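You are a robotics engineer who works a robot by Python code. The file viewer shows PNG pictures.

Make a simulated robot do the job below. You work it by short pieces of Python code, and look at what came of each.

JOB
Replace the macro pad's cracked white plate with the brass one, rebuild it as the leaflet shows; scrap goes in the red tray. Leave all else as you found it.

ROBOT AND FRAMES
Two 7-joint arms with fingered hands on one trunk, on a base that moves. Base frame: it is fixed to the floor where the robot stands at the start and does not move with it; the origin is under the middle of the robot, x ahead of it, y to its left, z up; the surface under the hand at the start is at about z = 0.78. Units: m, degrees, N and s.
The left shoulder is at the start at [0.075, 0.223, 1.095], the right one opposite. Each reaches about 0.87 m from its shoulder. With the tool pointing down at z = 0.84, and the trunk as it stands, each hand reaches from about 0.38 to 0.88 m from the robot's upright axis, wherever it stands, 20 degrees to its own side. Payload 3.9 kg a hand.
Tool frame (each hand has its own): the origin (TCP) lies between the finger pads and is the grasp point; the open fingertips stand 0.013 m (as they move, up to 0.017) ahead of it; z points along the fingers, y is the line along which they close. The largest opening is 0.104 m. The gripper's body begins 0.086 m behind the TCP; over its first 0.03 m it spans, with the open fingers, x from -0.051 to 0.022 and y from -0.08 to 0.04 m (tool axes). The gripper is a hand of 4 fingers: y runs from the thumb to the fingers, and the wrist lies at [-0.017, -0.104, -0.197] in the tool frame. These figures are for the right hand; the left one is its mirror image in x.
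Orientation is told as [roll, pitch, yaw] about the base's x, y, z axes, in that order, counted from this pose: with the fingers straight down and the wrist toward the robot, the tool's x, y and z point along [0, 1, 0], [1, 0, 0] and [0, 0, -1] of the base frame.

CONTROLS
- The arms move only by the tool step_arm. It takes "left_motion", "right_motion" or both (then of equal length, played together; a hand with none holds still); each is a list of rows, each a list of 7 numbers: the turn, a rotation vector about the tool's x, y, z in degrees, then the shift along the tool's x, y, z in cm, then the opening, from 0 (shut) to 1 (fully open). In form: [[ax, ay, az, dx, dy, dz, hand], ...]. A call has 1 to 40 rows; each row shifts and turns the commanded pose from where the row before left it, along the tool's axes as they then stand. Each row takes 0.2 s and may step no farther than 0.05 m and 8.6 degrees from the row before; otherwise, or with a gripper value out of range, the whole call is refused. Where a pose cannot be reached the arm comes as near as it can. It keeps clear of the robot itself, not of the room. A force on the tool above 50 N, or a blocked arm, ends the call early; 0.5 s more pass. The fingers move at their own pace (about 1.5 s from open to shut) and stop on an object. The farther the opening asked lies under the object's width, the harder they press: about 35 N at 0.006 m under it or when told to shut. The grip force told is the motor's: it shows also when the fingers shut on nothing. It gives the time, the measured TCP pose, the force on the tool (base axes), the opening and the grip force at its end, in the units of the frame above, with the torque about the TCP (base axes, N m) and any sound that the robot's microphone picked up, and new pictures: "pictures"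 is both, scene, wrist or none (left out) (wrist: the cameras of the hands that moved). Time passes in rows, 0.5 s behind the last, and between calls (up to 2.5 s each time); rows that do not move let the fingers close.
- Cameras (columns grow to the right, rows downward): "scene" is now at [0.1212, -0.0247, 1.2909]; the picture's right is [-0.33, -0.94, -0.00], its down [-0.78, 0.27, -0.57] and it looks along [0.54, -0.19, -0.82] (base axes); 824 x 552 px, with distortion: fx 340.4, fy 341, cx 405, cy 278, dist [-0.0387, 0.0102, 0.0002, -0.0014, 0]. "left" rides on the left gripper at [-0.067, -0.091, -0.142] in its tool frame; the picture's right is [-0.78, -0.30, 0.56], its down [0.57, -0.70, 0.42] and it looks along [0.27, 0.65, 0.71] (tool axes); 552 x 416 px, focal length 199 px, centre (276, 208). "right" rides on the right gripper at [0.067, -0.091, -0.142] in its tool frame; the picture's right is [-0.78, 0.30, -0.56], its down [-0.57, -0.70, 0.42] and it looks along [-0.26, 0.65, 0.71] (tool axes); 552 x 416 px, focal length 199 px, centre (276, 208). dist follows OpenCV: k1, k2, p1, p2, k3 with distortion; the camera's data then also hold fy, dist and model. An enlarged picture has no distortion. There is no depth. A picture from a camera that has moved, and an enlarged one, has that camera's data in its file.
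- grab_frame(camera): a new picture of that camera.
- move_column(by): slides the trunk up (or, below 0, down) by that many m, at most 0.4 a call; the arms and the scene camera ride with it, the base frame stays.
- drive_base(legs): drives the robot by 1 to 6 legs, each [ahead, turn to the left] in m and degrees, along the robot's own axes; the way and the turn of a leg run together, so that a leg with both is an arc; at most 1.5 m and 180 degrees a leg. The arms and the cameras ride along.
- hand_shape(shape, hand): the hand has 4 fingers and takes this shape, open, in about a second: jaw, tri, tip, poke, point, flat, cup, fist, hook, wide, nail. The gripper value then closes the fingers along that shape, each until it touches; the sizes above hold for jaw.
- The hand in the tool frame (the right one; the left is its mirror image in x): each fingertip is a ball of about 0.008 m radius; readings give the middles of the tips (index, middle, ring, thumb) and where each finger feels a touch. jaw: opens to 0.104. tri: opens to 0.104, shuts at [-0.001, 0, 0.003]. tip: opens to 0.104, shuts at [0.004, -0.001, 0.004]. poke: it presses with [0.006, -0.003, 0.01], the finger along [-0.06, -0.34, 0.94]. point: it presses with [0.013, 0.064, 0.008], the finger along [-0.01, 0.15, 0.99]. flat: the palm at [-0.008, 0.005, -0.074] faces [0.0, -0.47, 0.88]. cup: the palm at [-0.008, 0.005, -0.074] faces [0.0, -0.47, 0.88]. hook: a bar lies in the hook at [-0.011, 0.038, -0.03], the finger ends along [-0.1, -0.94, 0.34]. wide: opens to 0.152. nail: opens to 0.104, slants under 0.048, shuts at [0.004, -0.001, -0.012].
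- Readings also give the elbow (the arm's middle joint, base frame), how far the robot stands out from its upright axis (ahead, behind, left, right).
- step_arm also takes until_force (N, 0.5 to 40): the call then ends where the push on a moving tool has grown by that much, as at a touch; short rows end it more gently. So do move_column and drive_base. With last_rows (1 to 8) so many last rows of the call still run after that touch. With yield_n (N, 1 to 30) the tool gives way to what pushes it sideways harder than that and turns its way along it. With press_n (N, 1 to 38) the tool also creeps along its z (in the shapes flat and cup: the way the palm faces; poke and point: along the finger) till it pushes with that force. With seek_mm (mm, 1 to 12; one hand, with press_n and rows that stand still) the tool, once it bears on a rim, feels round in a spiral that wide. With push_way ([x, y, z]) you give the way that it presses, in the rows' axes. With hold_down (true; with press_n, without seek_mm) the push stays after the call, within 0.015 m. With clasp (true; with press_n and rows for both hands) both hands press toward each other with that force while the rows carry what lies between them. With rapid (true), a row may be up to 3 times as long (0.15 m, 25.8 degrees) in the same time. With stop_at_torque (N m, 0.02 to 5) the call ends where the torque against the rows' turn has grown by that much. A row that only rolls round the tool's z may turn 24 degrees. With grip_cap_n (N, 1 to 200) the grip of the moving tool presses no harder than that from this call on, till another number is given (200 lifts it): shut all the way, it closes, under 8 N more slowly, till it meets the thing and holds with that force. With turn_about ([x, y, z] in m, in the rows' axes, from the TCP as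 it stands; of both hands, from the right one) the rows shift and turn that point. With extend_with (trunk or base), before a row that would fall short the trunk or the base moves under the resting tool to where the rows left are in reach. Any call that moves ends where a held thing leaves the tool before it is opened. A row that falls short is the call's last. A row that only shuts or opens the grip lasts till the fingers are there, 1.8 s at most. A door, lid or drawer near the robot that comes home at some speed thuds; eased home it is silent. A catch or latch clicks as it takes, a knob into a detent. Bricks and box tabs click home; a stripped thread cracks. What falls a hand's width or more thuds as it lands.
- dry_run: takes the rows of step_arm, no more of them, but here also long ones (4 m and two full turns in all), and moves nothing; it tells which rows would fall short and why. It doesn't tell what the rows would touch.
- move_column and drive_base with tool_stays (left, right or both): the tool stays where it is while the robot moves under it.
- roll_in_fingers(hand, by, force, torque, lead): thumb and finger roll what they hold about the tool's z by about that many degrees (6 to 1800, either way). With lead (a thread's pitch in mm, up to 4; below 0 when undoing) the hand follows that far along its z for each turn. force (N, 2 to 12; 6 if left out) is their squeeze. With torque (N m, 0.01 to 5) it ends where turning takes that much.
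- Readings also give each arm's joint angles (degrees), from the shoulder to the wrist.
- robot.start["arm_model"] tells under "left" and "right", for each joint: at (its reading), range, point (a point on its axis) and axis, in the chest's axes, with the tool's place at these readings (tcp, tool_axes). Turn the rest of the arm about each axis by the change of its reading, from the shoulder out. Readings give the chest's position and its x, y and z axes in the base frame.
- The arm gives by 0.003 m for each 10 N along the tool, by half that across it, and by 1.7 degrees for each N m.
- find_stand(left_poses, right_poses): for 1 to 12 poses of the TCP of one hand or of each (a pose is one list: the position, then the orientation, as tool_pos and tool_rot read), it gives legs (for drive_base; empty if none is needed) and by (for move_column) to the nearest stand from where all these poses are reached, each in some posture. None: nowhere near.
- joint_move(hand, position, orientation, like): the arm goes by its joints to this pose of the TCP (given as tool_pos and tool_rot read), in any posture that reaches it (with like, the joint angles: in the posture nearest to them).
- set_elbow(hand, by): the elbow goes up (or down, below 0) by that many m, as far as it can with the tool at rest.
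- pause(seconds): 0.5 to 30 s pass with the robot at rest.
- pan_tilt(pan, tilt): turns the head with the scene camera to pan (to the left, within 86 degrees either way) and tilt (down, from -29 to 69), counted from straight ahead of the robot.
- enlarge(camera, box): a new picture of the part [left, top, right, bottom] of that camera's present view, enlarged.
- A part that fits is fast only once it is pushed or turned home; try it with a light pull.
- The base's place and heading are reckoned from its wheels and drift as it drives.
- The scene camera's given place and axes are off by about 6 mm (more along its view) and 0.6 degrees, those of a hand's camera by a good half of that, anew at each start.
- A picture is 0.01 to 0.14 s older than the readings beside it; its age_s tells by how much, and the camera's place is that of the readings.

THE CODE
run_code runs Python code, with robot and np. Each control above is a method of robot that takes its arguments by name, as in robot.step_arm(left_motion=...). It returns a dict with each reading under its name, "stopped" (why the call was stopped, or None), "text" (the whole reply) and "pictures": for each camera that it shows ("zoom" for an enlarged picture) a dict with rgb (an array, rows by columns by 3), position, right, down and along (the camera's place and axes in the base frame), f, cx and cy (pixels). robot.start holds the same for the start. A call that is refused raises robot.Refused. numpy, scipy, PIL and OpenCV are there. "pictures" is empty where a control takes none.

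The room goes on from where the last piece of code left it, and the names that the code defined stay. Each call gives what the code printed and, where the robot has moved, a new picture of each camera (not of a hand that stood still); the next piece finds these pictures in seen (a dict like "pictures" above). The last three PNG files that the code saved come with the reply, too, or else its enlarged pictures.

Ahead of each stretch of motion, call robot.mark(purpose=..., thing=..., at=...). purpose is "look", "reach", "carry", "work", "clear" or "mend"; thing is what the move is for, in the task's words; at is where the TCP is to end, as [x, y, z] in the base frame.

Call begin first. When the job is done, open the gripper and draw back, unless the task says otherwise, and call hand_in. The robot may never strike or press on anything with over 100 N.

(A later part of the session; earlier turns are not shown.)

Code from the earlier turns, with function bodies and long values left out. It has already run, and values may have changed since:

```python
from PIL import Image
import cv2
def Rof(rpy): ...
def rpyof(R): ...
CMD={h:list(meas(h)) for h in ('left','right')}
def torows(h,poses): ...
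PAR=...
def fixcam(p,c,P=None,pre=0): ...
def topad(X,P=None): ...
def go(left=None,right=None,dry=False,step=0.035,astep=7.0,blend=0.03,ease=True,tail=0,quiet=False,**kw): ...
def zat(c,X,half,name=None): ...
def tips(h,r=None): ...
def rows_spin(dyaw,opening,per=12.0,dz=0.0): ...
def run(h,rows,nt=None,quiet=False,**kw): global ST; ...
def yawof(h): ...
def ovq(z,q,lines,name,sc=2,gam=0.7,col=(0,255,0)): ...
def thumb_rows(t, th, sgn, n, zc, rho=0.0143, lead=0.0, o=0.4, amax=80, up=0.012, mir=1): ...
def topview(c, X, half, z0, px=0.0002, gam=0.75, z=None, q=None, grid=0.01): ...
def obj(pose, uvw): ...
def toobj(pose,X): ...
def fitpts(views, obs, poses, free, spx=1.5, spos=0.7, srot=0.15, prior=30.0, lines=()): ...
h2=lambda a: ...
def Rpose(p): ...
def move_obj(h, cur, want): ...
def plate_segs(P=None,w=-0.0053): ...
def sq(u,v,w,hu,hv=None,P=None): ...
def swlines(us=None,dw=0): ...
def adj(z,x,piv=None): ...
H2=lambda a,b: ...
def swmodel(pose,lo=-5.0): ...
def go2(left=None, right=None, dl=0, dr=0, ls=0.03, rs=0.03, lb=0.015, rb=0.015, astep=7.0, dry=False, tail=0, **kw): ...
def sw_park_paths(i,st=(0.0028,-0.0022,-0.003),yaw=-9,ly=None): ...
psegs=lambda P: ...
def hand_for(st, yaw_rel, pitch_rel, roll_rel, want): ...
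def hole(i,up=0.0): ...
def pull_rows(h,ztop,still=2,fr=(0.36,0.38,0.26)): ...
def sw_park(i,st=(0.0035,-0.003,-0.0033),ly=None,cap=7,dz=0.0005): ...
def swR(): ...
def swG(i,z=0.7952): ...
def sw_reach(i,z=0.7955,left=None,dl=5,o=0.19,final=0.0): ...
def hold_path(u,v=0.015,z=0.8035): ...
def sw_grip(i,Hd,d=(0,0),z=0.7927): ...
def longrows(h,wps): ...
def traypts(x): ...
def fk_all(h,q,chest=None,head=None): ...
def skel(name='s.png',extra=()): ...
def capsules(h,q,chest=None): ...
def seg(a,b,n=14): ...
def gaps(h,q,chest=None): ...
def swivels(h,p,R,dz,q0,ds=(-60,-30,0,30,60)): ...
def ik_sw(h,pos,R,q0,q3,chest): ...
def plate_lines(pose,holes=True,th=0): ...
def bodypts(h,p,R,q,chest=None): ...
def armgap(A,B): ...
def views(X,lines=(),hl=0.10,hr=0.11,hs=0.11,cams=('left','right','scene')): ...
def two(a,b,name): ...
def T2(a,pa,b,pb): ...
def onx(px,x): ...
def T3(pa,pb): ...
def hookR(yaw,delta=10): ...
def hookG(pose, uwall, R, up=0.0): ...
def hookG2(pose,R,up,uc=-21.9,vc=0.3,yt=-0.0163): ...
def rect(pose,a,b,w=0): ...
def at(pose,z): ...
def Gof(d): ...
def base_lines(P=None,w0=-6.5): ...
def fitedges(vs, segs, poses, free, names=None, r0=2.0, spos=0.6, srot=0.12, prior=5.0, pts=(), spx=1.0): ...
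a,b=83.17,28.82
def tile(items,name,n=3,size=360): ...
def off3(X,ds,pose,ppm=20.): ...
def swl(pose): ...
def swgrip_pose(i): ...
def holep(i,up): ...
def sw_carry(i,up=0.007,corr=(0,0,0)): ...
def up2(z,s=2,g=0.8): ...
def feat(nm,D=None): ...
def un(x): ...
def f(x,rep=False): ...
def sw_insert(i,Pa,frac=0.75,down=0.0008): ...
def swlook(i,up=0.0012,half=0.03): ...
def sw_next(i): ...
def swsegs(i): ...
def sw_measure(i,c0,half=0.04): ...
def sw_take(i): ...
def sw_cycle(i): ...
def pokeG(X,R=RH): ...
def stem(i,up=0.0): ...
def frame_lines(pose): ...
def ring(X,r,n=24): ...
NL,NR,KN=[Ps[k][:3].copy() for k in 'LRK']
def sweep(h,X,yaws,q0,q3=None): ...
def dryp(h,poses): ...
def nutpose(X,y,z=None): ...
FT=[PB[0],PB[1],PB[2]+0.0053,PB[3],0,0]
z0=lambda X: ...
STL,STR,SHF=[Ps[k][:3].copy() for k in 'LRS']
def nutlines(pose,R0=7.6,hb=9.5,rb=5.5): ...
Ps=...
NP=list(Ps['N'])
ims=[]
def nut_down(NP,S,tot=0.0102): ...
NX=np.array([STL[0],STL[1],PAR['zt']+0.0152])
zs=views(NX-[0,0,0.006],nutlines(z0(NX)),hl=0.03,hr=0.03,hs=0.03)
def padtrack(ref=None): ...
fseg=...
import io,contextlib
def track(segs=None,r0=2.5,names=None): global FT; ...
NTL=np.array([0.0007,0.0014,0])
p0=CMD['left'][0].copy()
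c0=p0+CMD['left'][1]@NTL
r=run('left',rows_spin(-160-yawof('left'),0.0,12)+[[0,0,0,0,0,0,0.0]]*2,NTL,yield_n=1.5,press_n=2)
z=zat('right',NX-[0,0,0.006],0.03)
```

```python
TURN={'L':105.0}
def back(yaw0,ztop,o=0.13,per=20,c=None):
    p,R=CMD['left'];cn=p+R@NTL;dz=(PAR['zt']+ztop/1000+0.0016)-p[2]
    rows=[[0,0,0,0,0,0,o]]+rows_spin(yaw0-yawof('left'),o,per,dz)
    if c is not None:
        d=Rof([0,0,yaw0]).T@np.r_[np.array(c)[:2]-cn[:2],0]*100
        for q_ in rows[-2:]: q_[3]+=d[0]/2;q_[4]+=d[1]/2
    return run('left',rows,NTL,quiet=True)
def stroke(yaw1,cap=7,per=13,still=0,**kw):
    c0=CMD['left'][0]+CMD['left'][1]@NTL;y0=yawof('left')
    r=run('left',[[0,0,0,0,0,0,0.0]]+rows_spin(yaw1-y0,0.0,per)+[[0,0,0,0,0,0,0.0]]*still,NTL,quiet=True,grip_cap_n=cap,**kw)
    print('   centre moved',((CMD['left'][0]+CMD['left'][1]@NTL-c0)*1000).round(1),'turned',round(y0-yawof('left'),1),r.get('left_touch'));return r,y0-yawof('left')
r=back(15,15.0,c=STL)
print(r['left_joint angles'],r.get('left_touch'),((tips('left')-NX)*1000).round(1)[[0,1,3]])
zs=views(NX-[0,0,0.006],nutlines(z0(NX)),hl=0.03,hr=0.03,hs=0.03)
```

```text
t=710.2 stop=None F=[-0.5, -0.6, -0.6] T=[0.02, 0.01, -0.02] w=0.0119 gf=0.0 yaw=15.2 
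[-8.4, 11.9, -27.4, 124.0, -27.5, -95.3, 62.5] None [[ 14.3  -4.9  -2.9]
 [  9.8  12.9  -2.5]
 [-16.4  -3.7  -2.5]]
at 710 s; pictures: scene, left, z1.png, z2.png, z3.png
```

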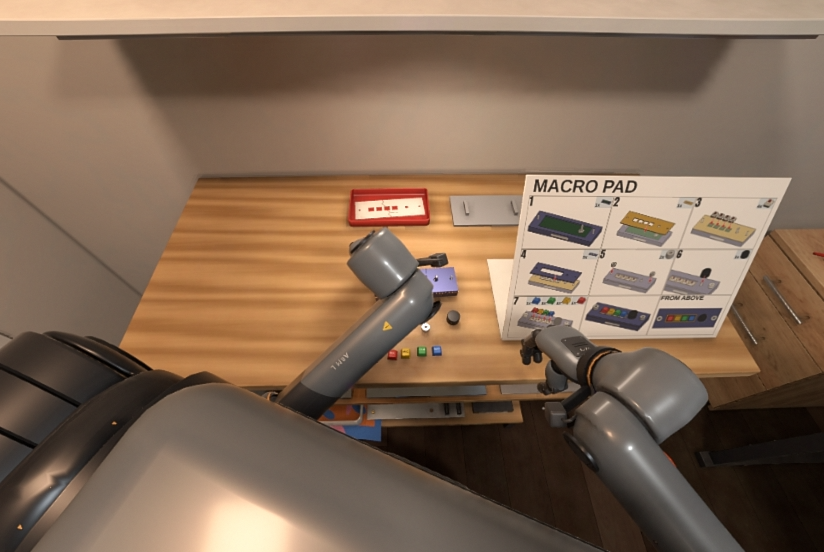

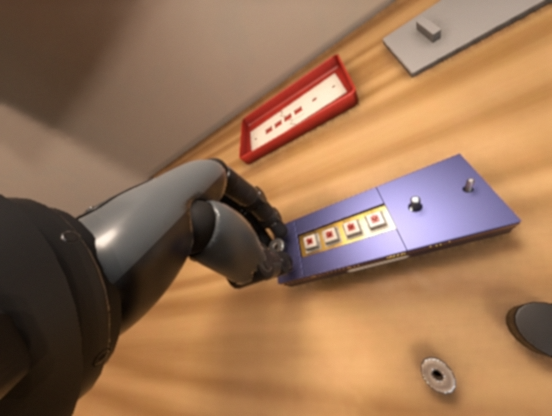

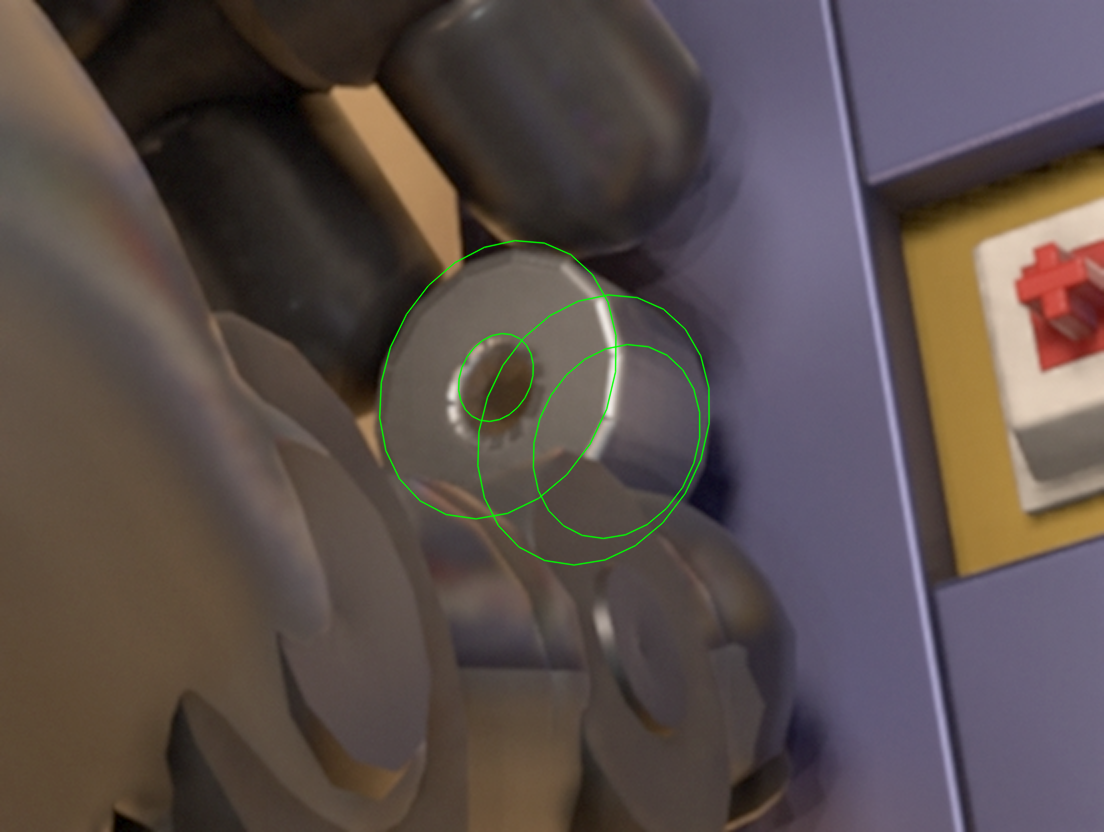

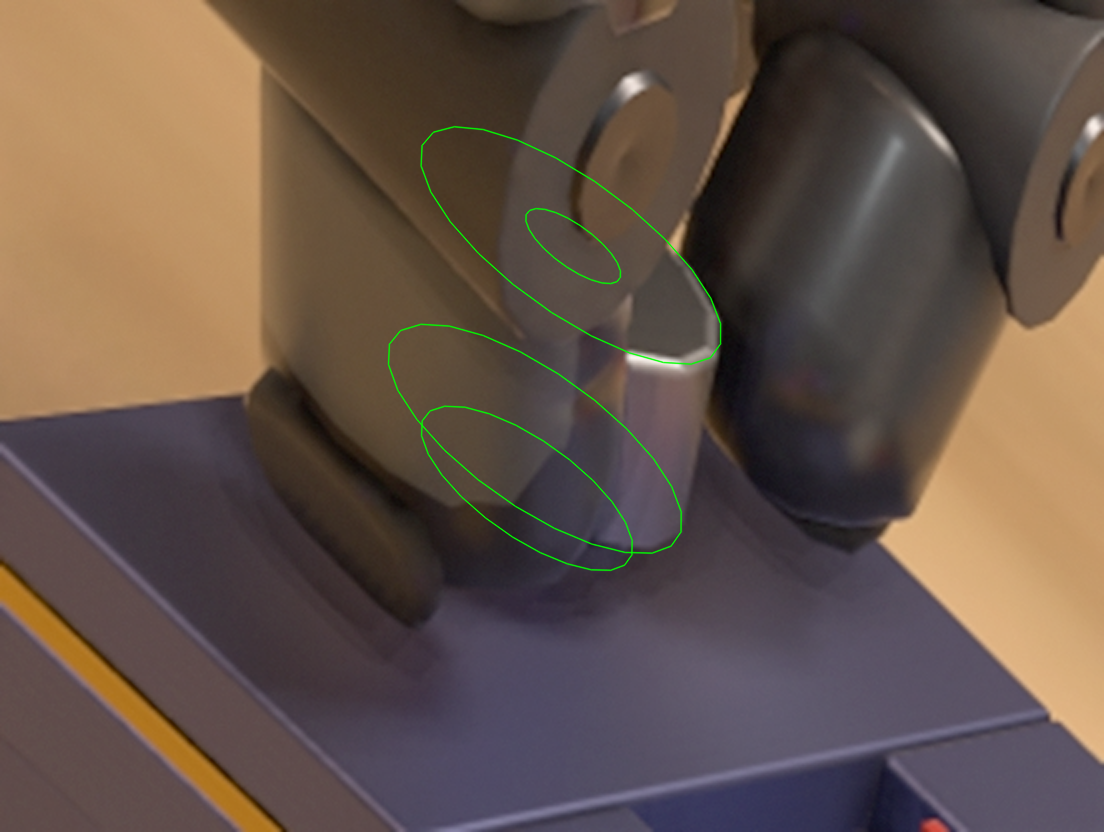

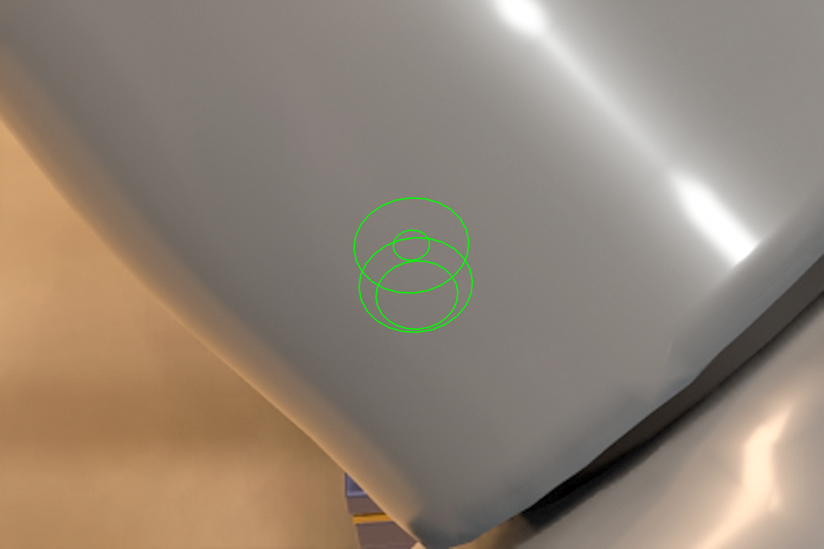

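```python
zref=zs[1];REF=[zref]
for k in range(2):
    r,dy=stroke(-160,yield_n=1.5,press_n=1.5);TURN['L']+=dy
    if r['stopped']: break
    r=back(15,15.2-0.7*TURN['L']/360,c=STL)
    if r['stopped']: break
    REF.append(zat('right',NX-[0,0,0.006],0.03))
print(TURN)
def strip(Z,box,name='z1.png',s=3):
    x0,y0,x1,y1=box;ims=[]
    for z in Z:
        im=cv2.resize((255*(z['rgb'][y0:y1,x0:x1]/255.)**0.75).astype(np.uint8),None,fx=s,fy=s,interpolation=cv2.INTER_CUBIC).copy()
        for y in range(0,im.shape[0],60): cv2.line(im,(0,y),(14,y),(0,255,0),1)
        ims.append(im)
    Image.fromarray(np.hstack(ims)).save(name)
strip(REF,(270,100,410,380))
z=zat('right',NX-[0,0,0.006],0.03);ovq(z,fixcam(z,'right'),nutlines(z0(NX)),'z2.png')
```

```text
t=715.0 stop=None F=[-0.1, 2.7, 2.3] T=[0.01, 0.02, 0.01] w=0.0067 gf=7.4 yaw=-160.2 
   centre moved [-0.2  1.2 -2. ] turned 175.0 [[-0.0055, 0.0065, 0.0038], [0.0056, 0.0068, 0.0042], None, [0.001, -0.006, 0.0028]]
t=718.4 stop=None F=[-0.6, 0.3, 0.7] T=[0.01, -0.01, 0.03] w=0.0123 gf=0.0 yaw=15.2 
t=723.0 stop=None F=[1.2, 2.8, 2.5] T=[0.01, 0.0, 0.02] w=0.0086 gf=7.1 yaw=-159.9 
   centre moved [-0.6  1.7 -2.4] turned 175.0 [[-0.0036, 0.0056, 0.0034], [0.0063, 0.0083, 0.0036], None, [0.0026, -0.0057, 0.003]]
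t=726.0 stop=None F=[0.6, 0.6, -0.4] T=[0.0, -0.01, 0.02] w=0.0133 gf=0.1 yaw=15.1 
{'L': np.float64(455.01516958982654)}
at 726 s; pictures: scene, z1.png, z2.png
```

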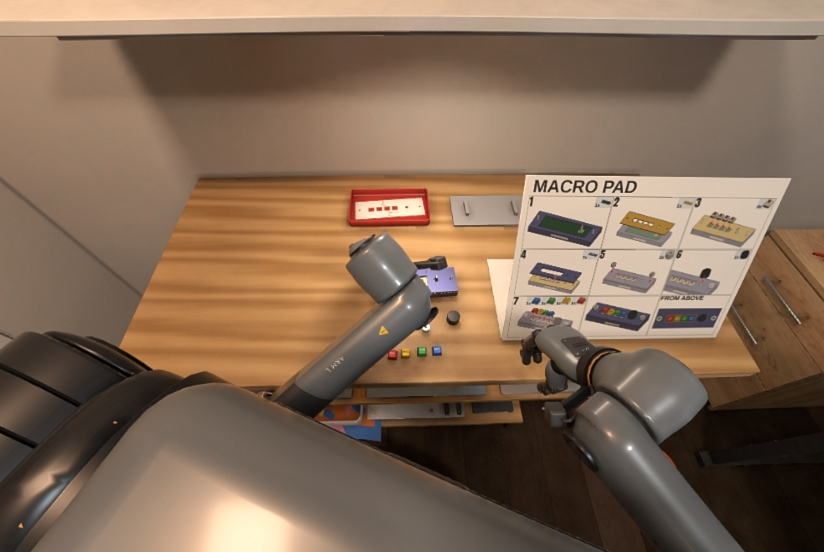

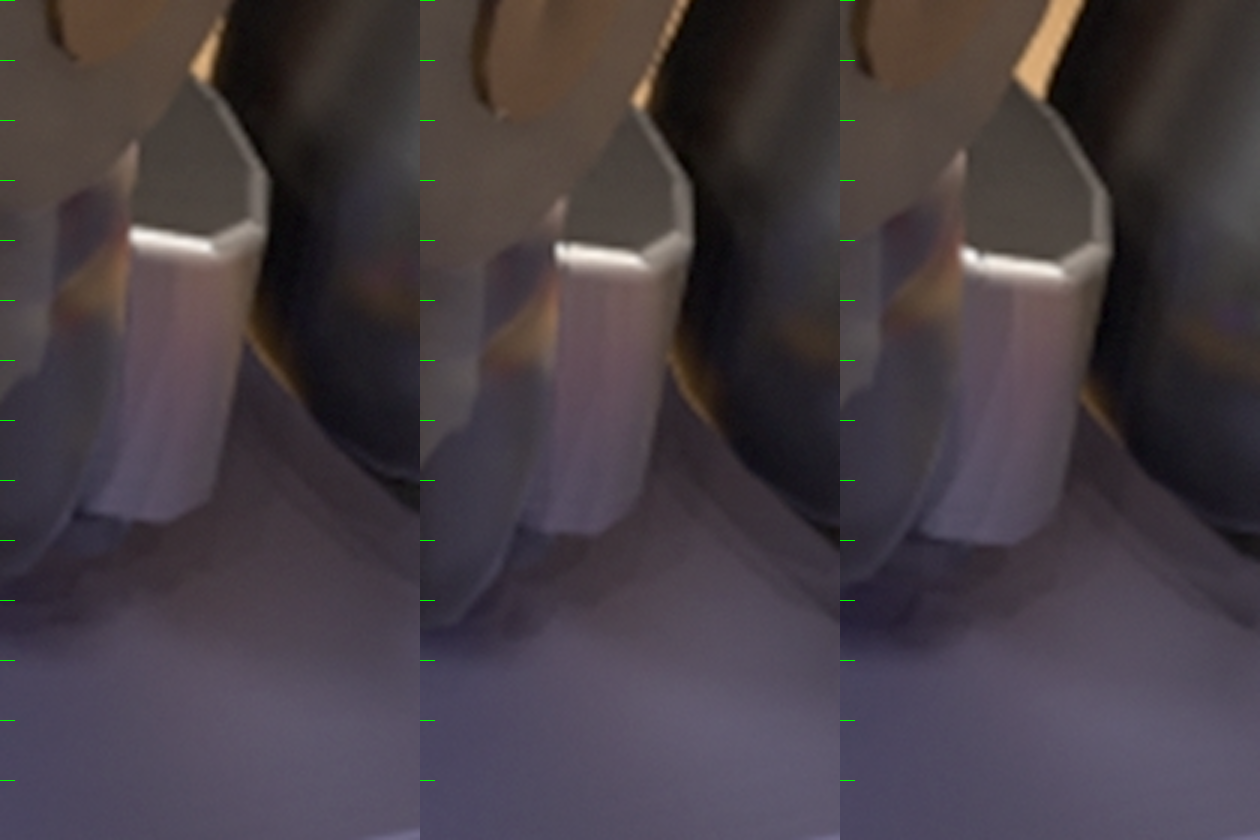

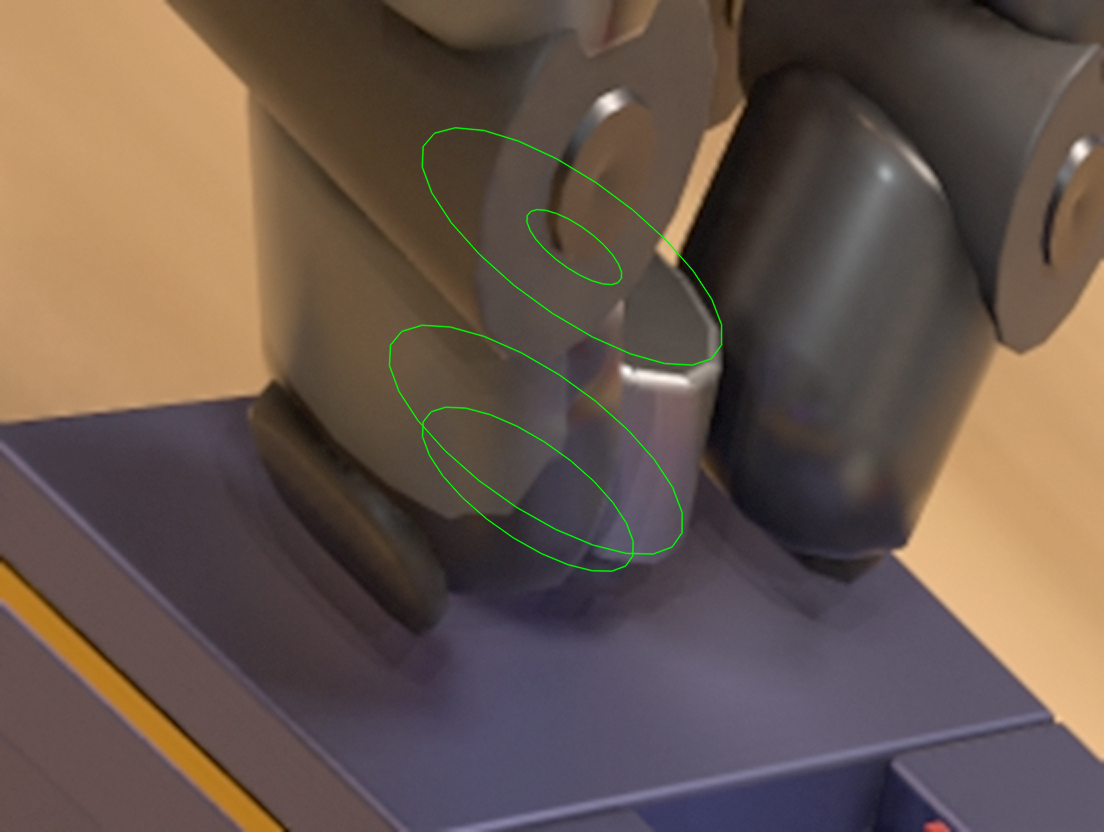

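```python
NTL=np.array([0.0013,0.0014,0]);CL=STL+[-0.0002,0.0006,0]
for k in range(5):
    r,dy=stroke(-160,yield_n=1.5,stop_at_torque=0.09);TURN['L']+=dy
    if r['stopped']: break
    r=back(15,15.2-0.7*TURN['L']/360,c=CL)
    if r['stopped']: break
    REF.append(zat('right',NX-[0,0,0.006],0.03))
print(TURN)
strip([REF[0]]+REF[-3:],(270,100,380,380))
z=zat('right',NX-[0,0,0.006],0.03);ovq(z,fixcam(z,'right'),nutlines(z0(NX-[0,0,0.0032])),'z2.png')
```

```text
t=729.7 stop=None F=[-0.1, 2.3, -1.5] T=[0.01, 0.0, 0.03] w=0.0057 gf=7.1 yaw=-159.9 
   centre moved [-1.1  1.5  1.4] turned 175.0 [[-0.0019, 0.0065, 0.0041], [0.0092, 0.0077, 0.0033], None, [0.0034, -0.0063, 0.0036]]
t=732.9 stop=None F=[1.4, -0.8, 0.9] T=[0.0, 0.0, -0.03] w=0.0123 gf=0.0 yaw=15.1 
t=737.0 stop=None F=[1.7, 0.6, -0.5] T=[0.0, -0.01, 0.02] w=0.0055 gf=6.6 yaw=-160.0 
   centre moved [-0.7  0.8  1.1] turned 175.0 [[-0.004, 0.0075, 0.0046], [0.0073, 0.0081, 0.0038], None, [0.0022, -0.0055, 0.0032]]
t=740.3 stop=None F=[-1.2, -0.7, -0.4] T=[0.0, 0.02, -0.01] w=0.0151 gf=0.0 yaw=15.1 
t=744.2 stop=None F=[-0.6, -1.7, -0.7] T=[0.01, -0.02, -0.01] w=0.0079 gf=4.8 yaw=-159.9 
   centre moved [-0.9 -1.3  0.3] turned 175.0 [[-0.0031, 0.0067, 0.0044], [0.0058, 0.006, 0.0045], None, [0.0003, -0.0068, 0.003]]
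t=747.3 stop=None F=[-0.2, 0.3, 0.2] T=[-0.03, -0.01, 0.01] w=0.0145 gf=0.0 yaw=14.9 
t=751.0 stop=None F=[0.0, -0.5, -1.0] T=[0.03, 0.02, 0.03] w=0.0069 gf=6.7 yaw=-160.2 
   centre moved [-0.4 -0.1  0.7] turned 175.0 [[-0.0052, 0.0074, 0.0043], [0.0059, 0.0076, 0.0035], None, [0.0001, -0.0061, 0.0034]]
t=754.4 stop=None F=[-0.1, -0.1, -0.3] T=[-0.01, 0.0, 0.0] w=0.0116 gf=0.1 yaw=15.1 
t=758.4 stop=None F=[1.1, 2.0, -0.5] T=[0.03, 0.03, 0.04] w=0.0059 gf=6.9 yaw=-159.9 
   centre moved [-1.7 -0.6  1.1] turned 174.9 [[-0.0036, 0.007, 0.0042], [0.0071, 0.0069, 0.0044], None, [0.0024, -0.0057, 0.0034]]
t=762.0 stop=None F=[-0.6, 0.1, -0.3] T=[0.01, -0.01, 0.0] w=0.0147 gf=0.1 yaw=14.9 
{'L': np.float64(1329.913278554296)}
at 762 s; pictures: scene, z1.png, z2.png
```

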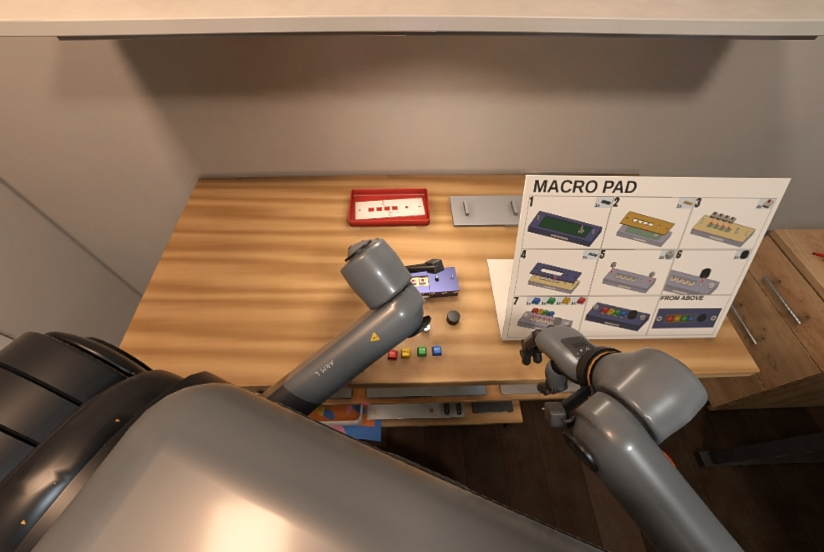

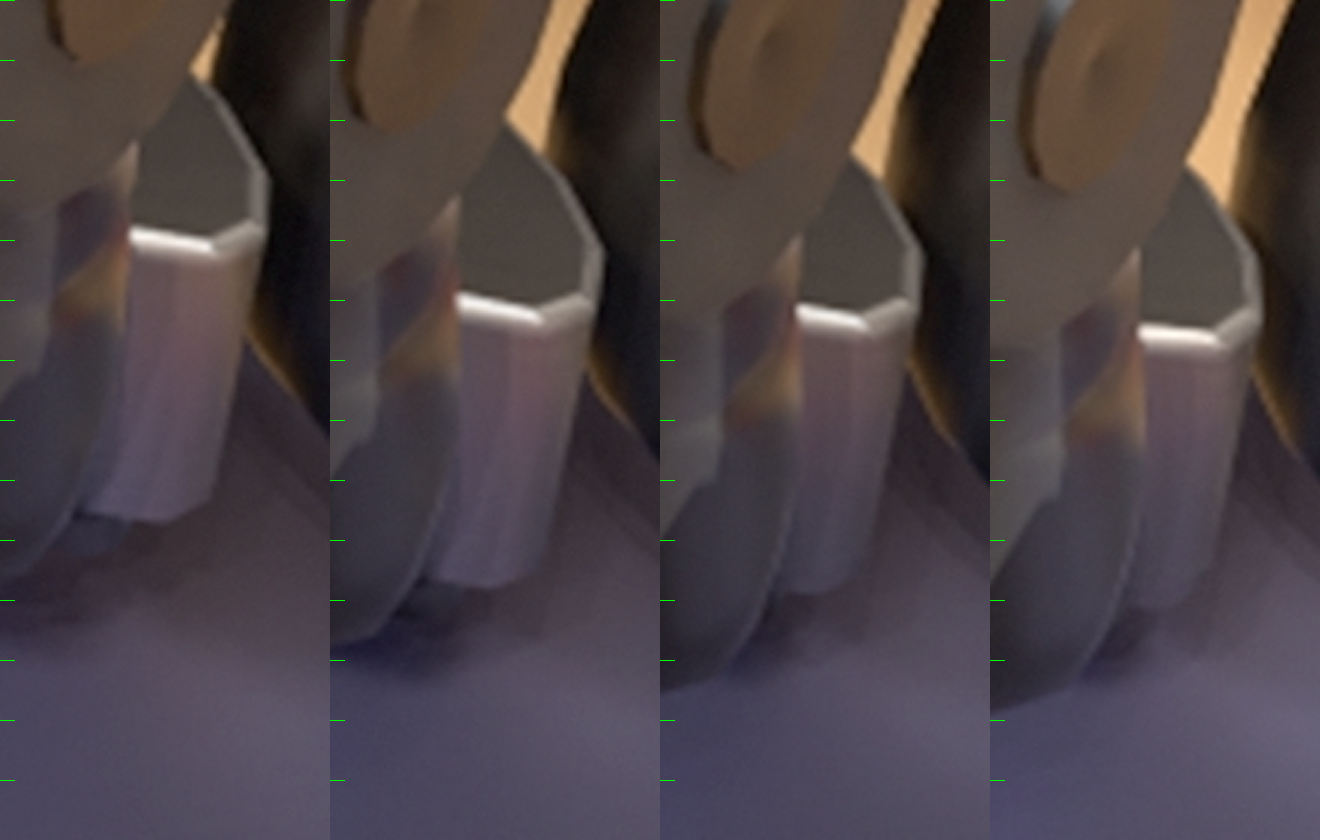

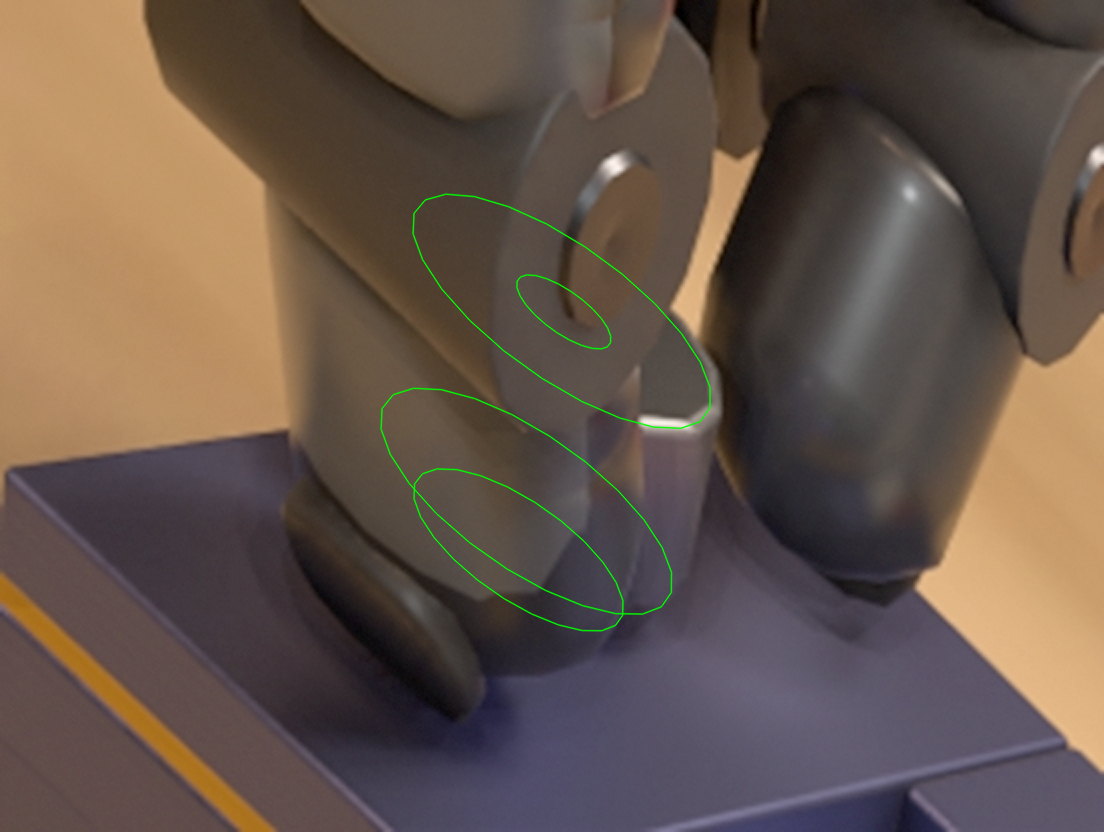

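```python
FT0=[0.4845,-0.0694,FT[2],0.72,0,0]
fseg=[((0,1),'f',(-20,b,0),(a,b,0)),((0,1),'f',(a,-b,0),(a,b,0)),((0,),'f',(-a,-b,0),(-a,-15,0)),((1,),'f',(-a,-b,0),(-a,-10,0)),((0,),'f',(24.2,-11.8,0),(24.2,11.8,0)),((0,1),'f',(-a,-b,-5.3),(a,-b,-5.3))]
def studnow(S0):
    u=toobj(FT0,S0)[0]/1000;return obj(FT,u)[0]
CL2=CL+[-0.0015,0,0]
p,R=CMD['left'];d=R.T@np.r_[(CL2-(p+R@NTL))[:2],0]*100
r=run('left',[[0,0,0,d[0],d[1],-0.03,0.13]],quiet=True)
for k in range(4):
    r,dy=stroke(-160,yield_n=1.5,stop_at_torque=0.09);TURN['L']+=dy
    track(r0=3.0)
    if r['stopped'] or abs(r['left_torque'][2])>0.07: break
    r=back(15,max(12.2,15.8-0.7*TURN['L']/360),c=studnow(CL))
    if r['stopped']: break
    REF.append(zat('right',NX-[0,0,0.006],0.03))
print(TURN)
track(names={0:'z1.png'})
NX2=studnow(STL);NX2[2]=PAR['zt']+0.012
z=zat('right',NX-[0,0,0.006],0.03);ovq(z,fixcam(z,'right'),nutlines(z0(NX2)),'z2.png')
z=zat('left',NX2-[0,0,0.006],0.03);ovq(z,fixcam(z,'left'),nutlines(z0(NX2)),'z3.png')
```

```text
t=762.4 stop=None F=[-0.1, 0.0, 0.0] T=[-0.03, -0.01, 0.02] w=0.0147 gf=0.1 yaw=14.8 
t=766.5 stop=None F=[0.5, 0.3, -1.0] T=[0.0, -0.02, 0.03] w=0.0071 gf=4.7 yaw=-160.0 
   centre moved [ 0.3 -0.6  0.6] turned 175.0 [[-0.0046, 0.0073, 0.0053], [0.0072, 0.007, 0.0034], None, [-0.0001, -0.0059, 0.003]]
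pad [ 0.4843 -0.0713] 1.44 moved [-0.17 -1.89  0.72]
t=769.8 stop=None F=[0.0, 1.6, 0.6] T=[0.06, -0.01, -0.03] w=0.0151 gf=0.1 yaw=15.3 
t=774.2 stop=stopped in row 16 (left hand): the held thing left the tool; the commanded pose is now the measured one F=[-0.3, 3.5, 0.1] T=[0.01, 0.04, 0.0] w=0.0033 gf=6.7 yaw=-155.3 
   centre moved [-2.   3.3  0.5] turned 170.2 [None, None, None, [0.0027, -0.003, 0.0077]]
pad [ 0.4864 -0.0685] 2.09 moved [2.09 2.82 0.65]
{'L': np.float64(1675.0640053557572)}
pad [ 0.4879 -0.0672] -0.66 moved [ 1.47  1.24 -2.75]
at 774 s; pictures: scene, left, z1.png, z2.png, z3.png
```

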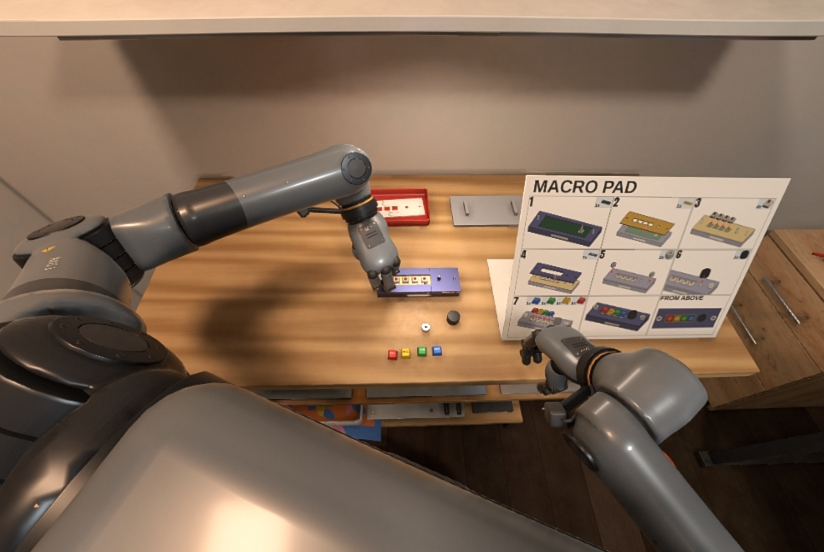

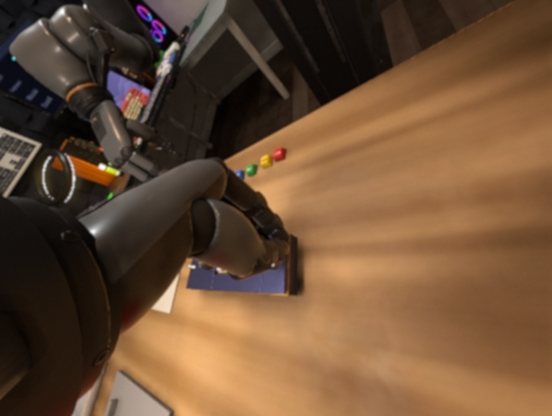

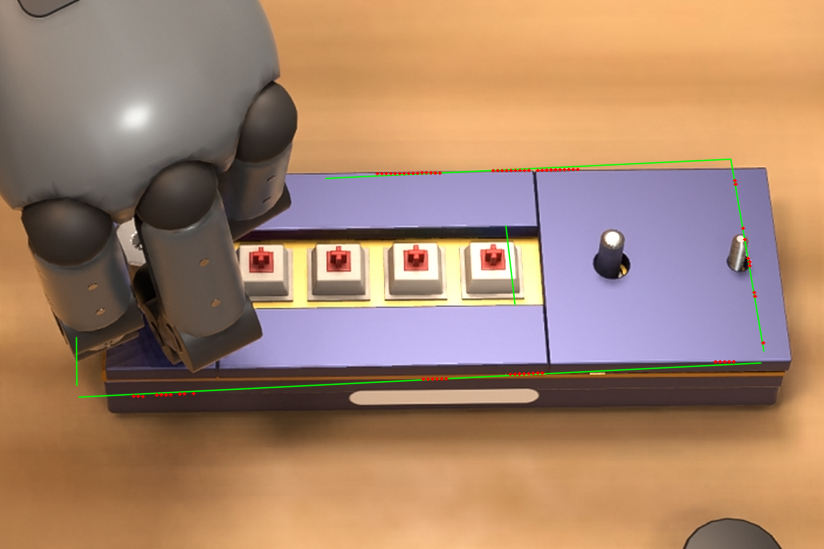

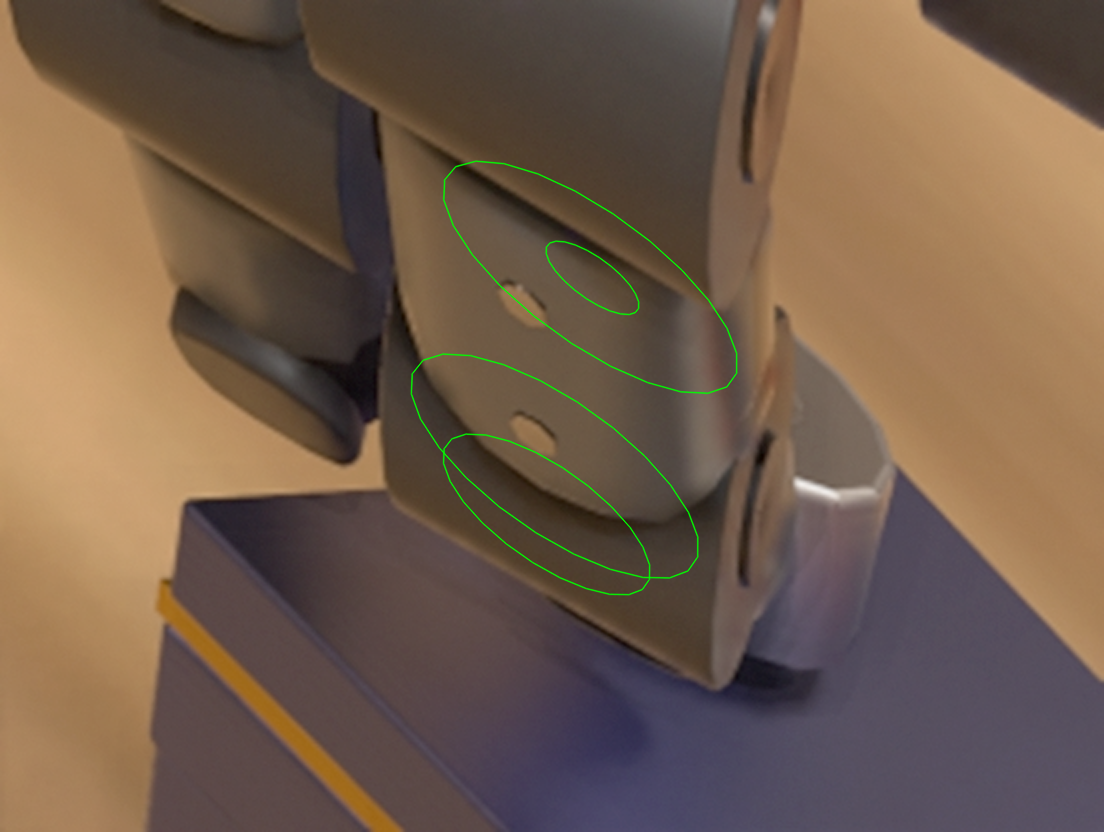

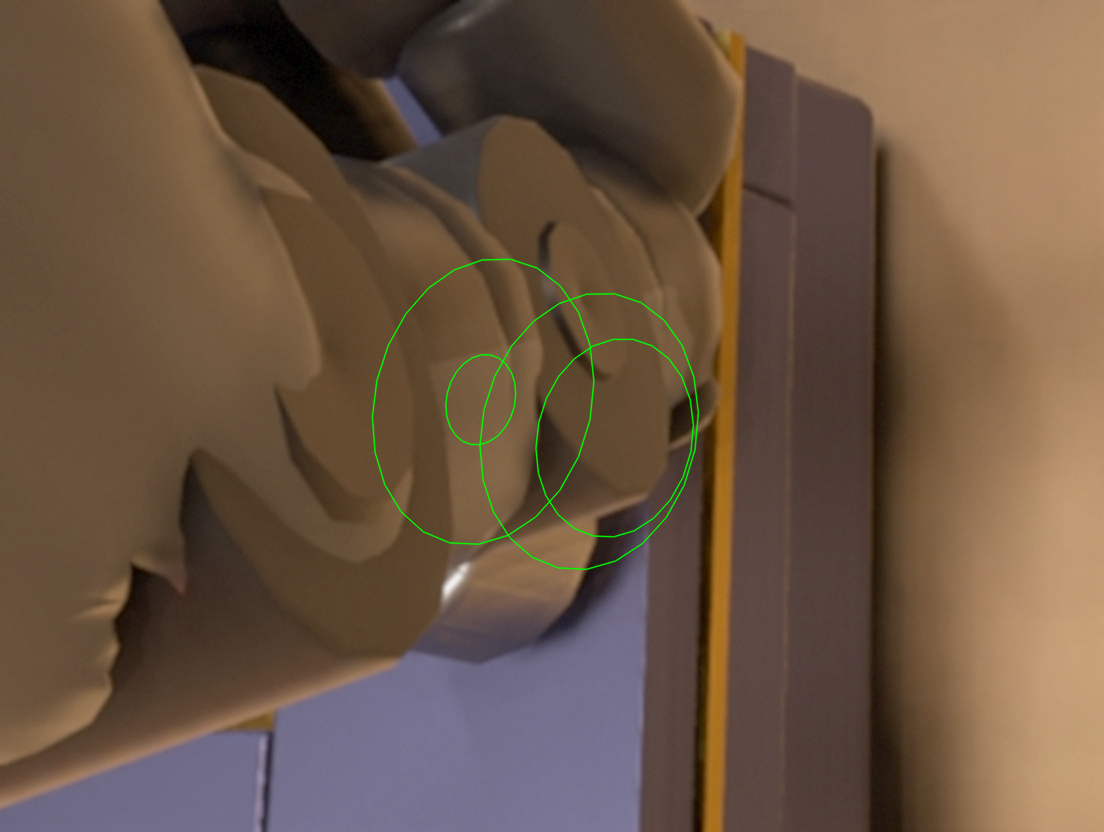

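```python
p,R=CMD['left']
robot.mark(purpose='mend',thing='left thumb nut',at=[0.490,-0.005,0.8315])
G=np.array([0.4895,-0.005,0.8325])-Rof([0,0,-55])@NTL
r=go(left=[(p+[0,0.001,0.007],R,0.05),(p+[0.001,-0.001,0.014],R,0.15),(G,Rof([0,0,-55]),0.15)],step=0.006,astep=7.5,blend=0.003)
print(r['left_joint angles'],r['left_elbow'])
FT=[0.4875,-0.0775,FT[2],-2.2,0,0]
zs=views(np.array(FT[:3]),frame_lines(FT),hl=0.13,hr=0.11,hs=0.10)
```

```text
t=778.2 stopped=None
 left: pos [0.4893, -0.0049, 0.8329] rot [-0.1, -0.2, -54.8] F [0.3, 0.1, -0.3] T [0.02, -0.03, -0.01] w 0.015 gf 0.0 tips [-0.0078, 0.0158, 0.004] [-0.0003, -0.0168, 0.0029]
  left cmd-aim [-0.1  0.  -0.2] cam-cmd [ 2.5 -1.4 -0.7] read-cmd [ 1.8 -0.3  0.6] rot cam-cmd [-0.18 -0.08 -0.  ]
[-4.1, 65.4, -25.5, 134.4, 37.4, -53.5, 25.2] [0.2704, 0.4004, 1.0429]
at 778 s; pictures: scene, left, z1.png, z2.png, z3.png
```

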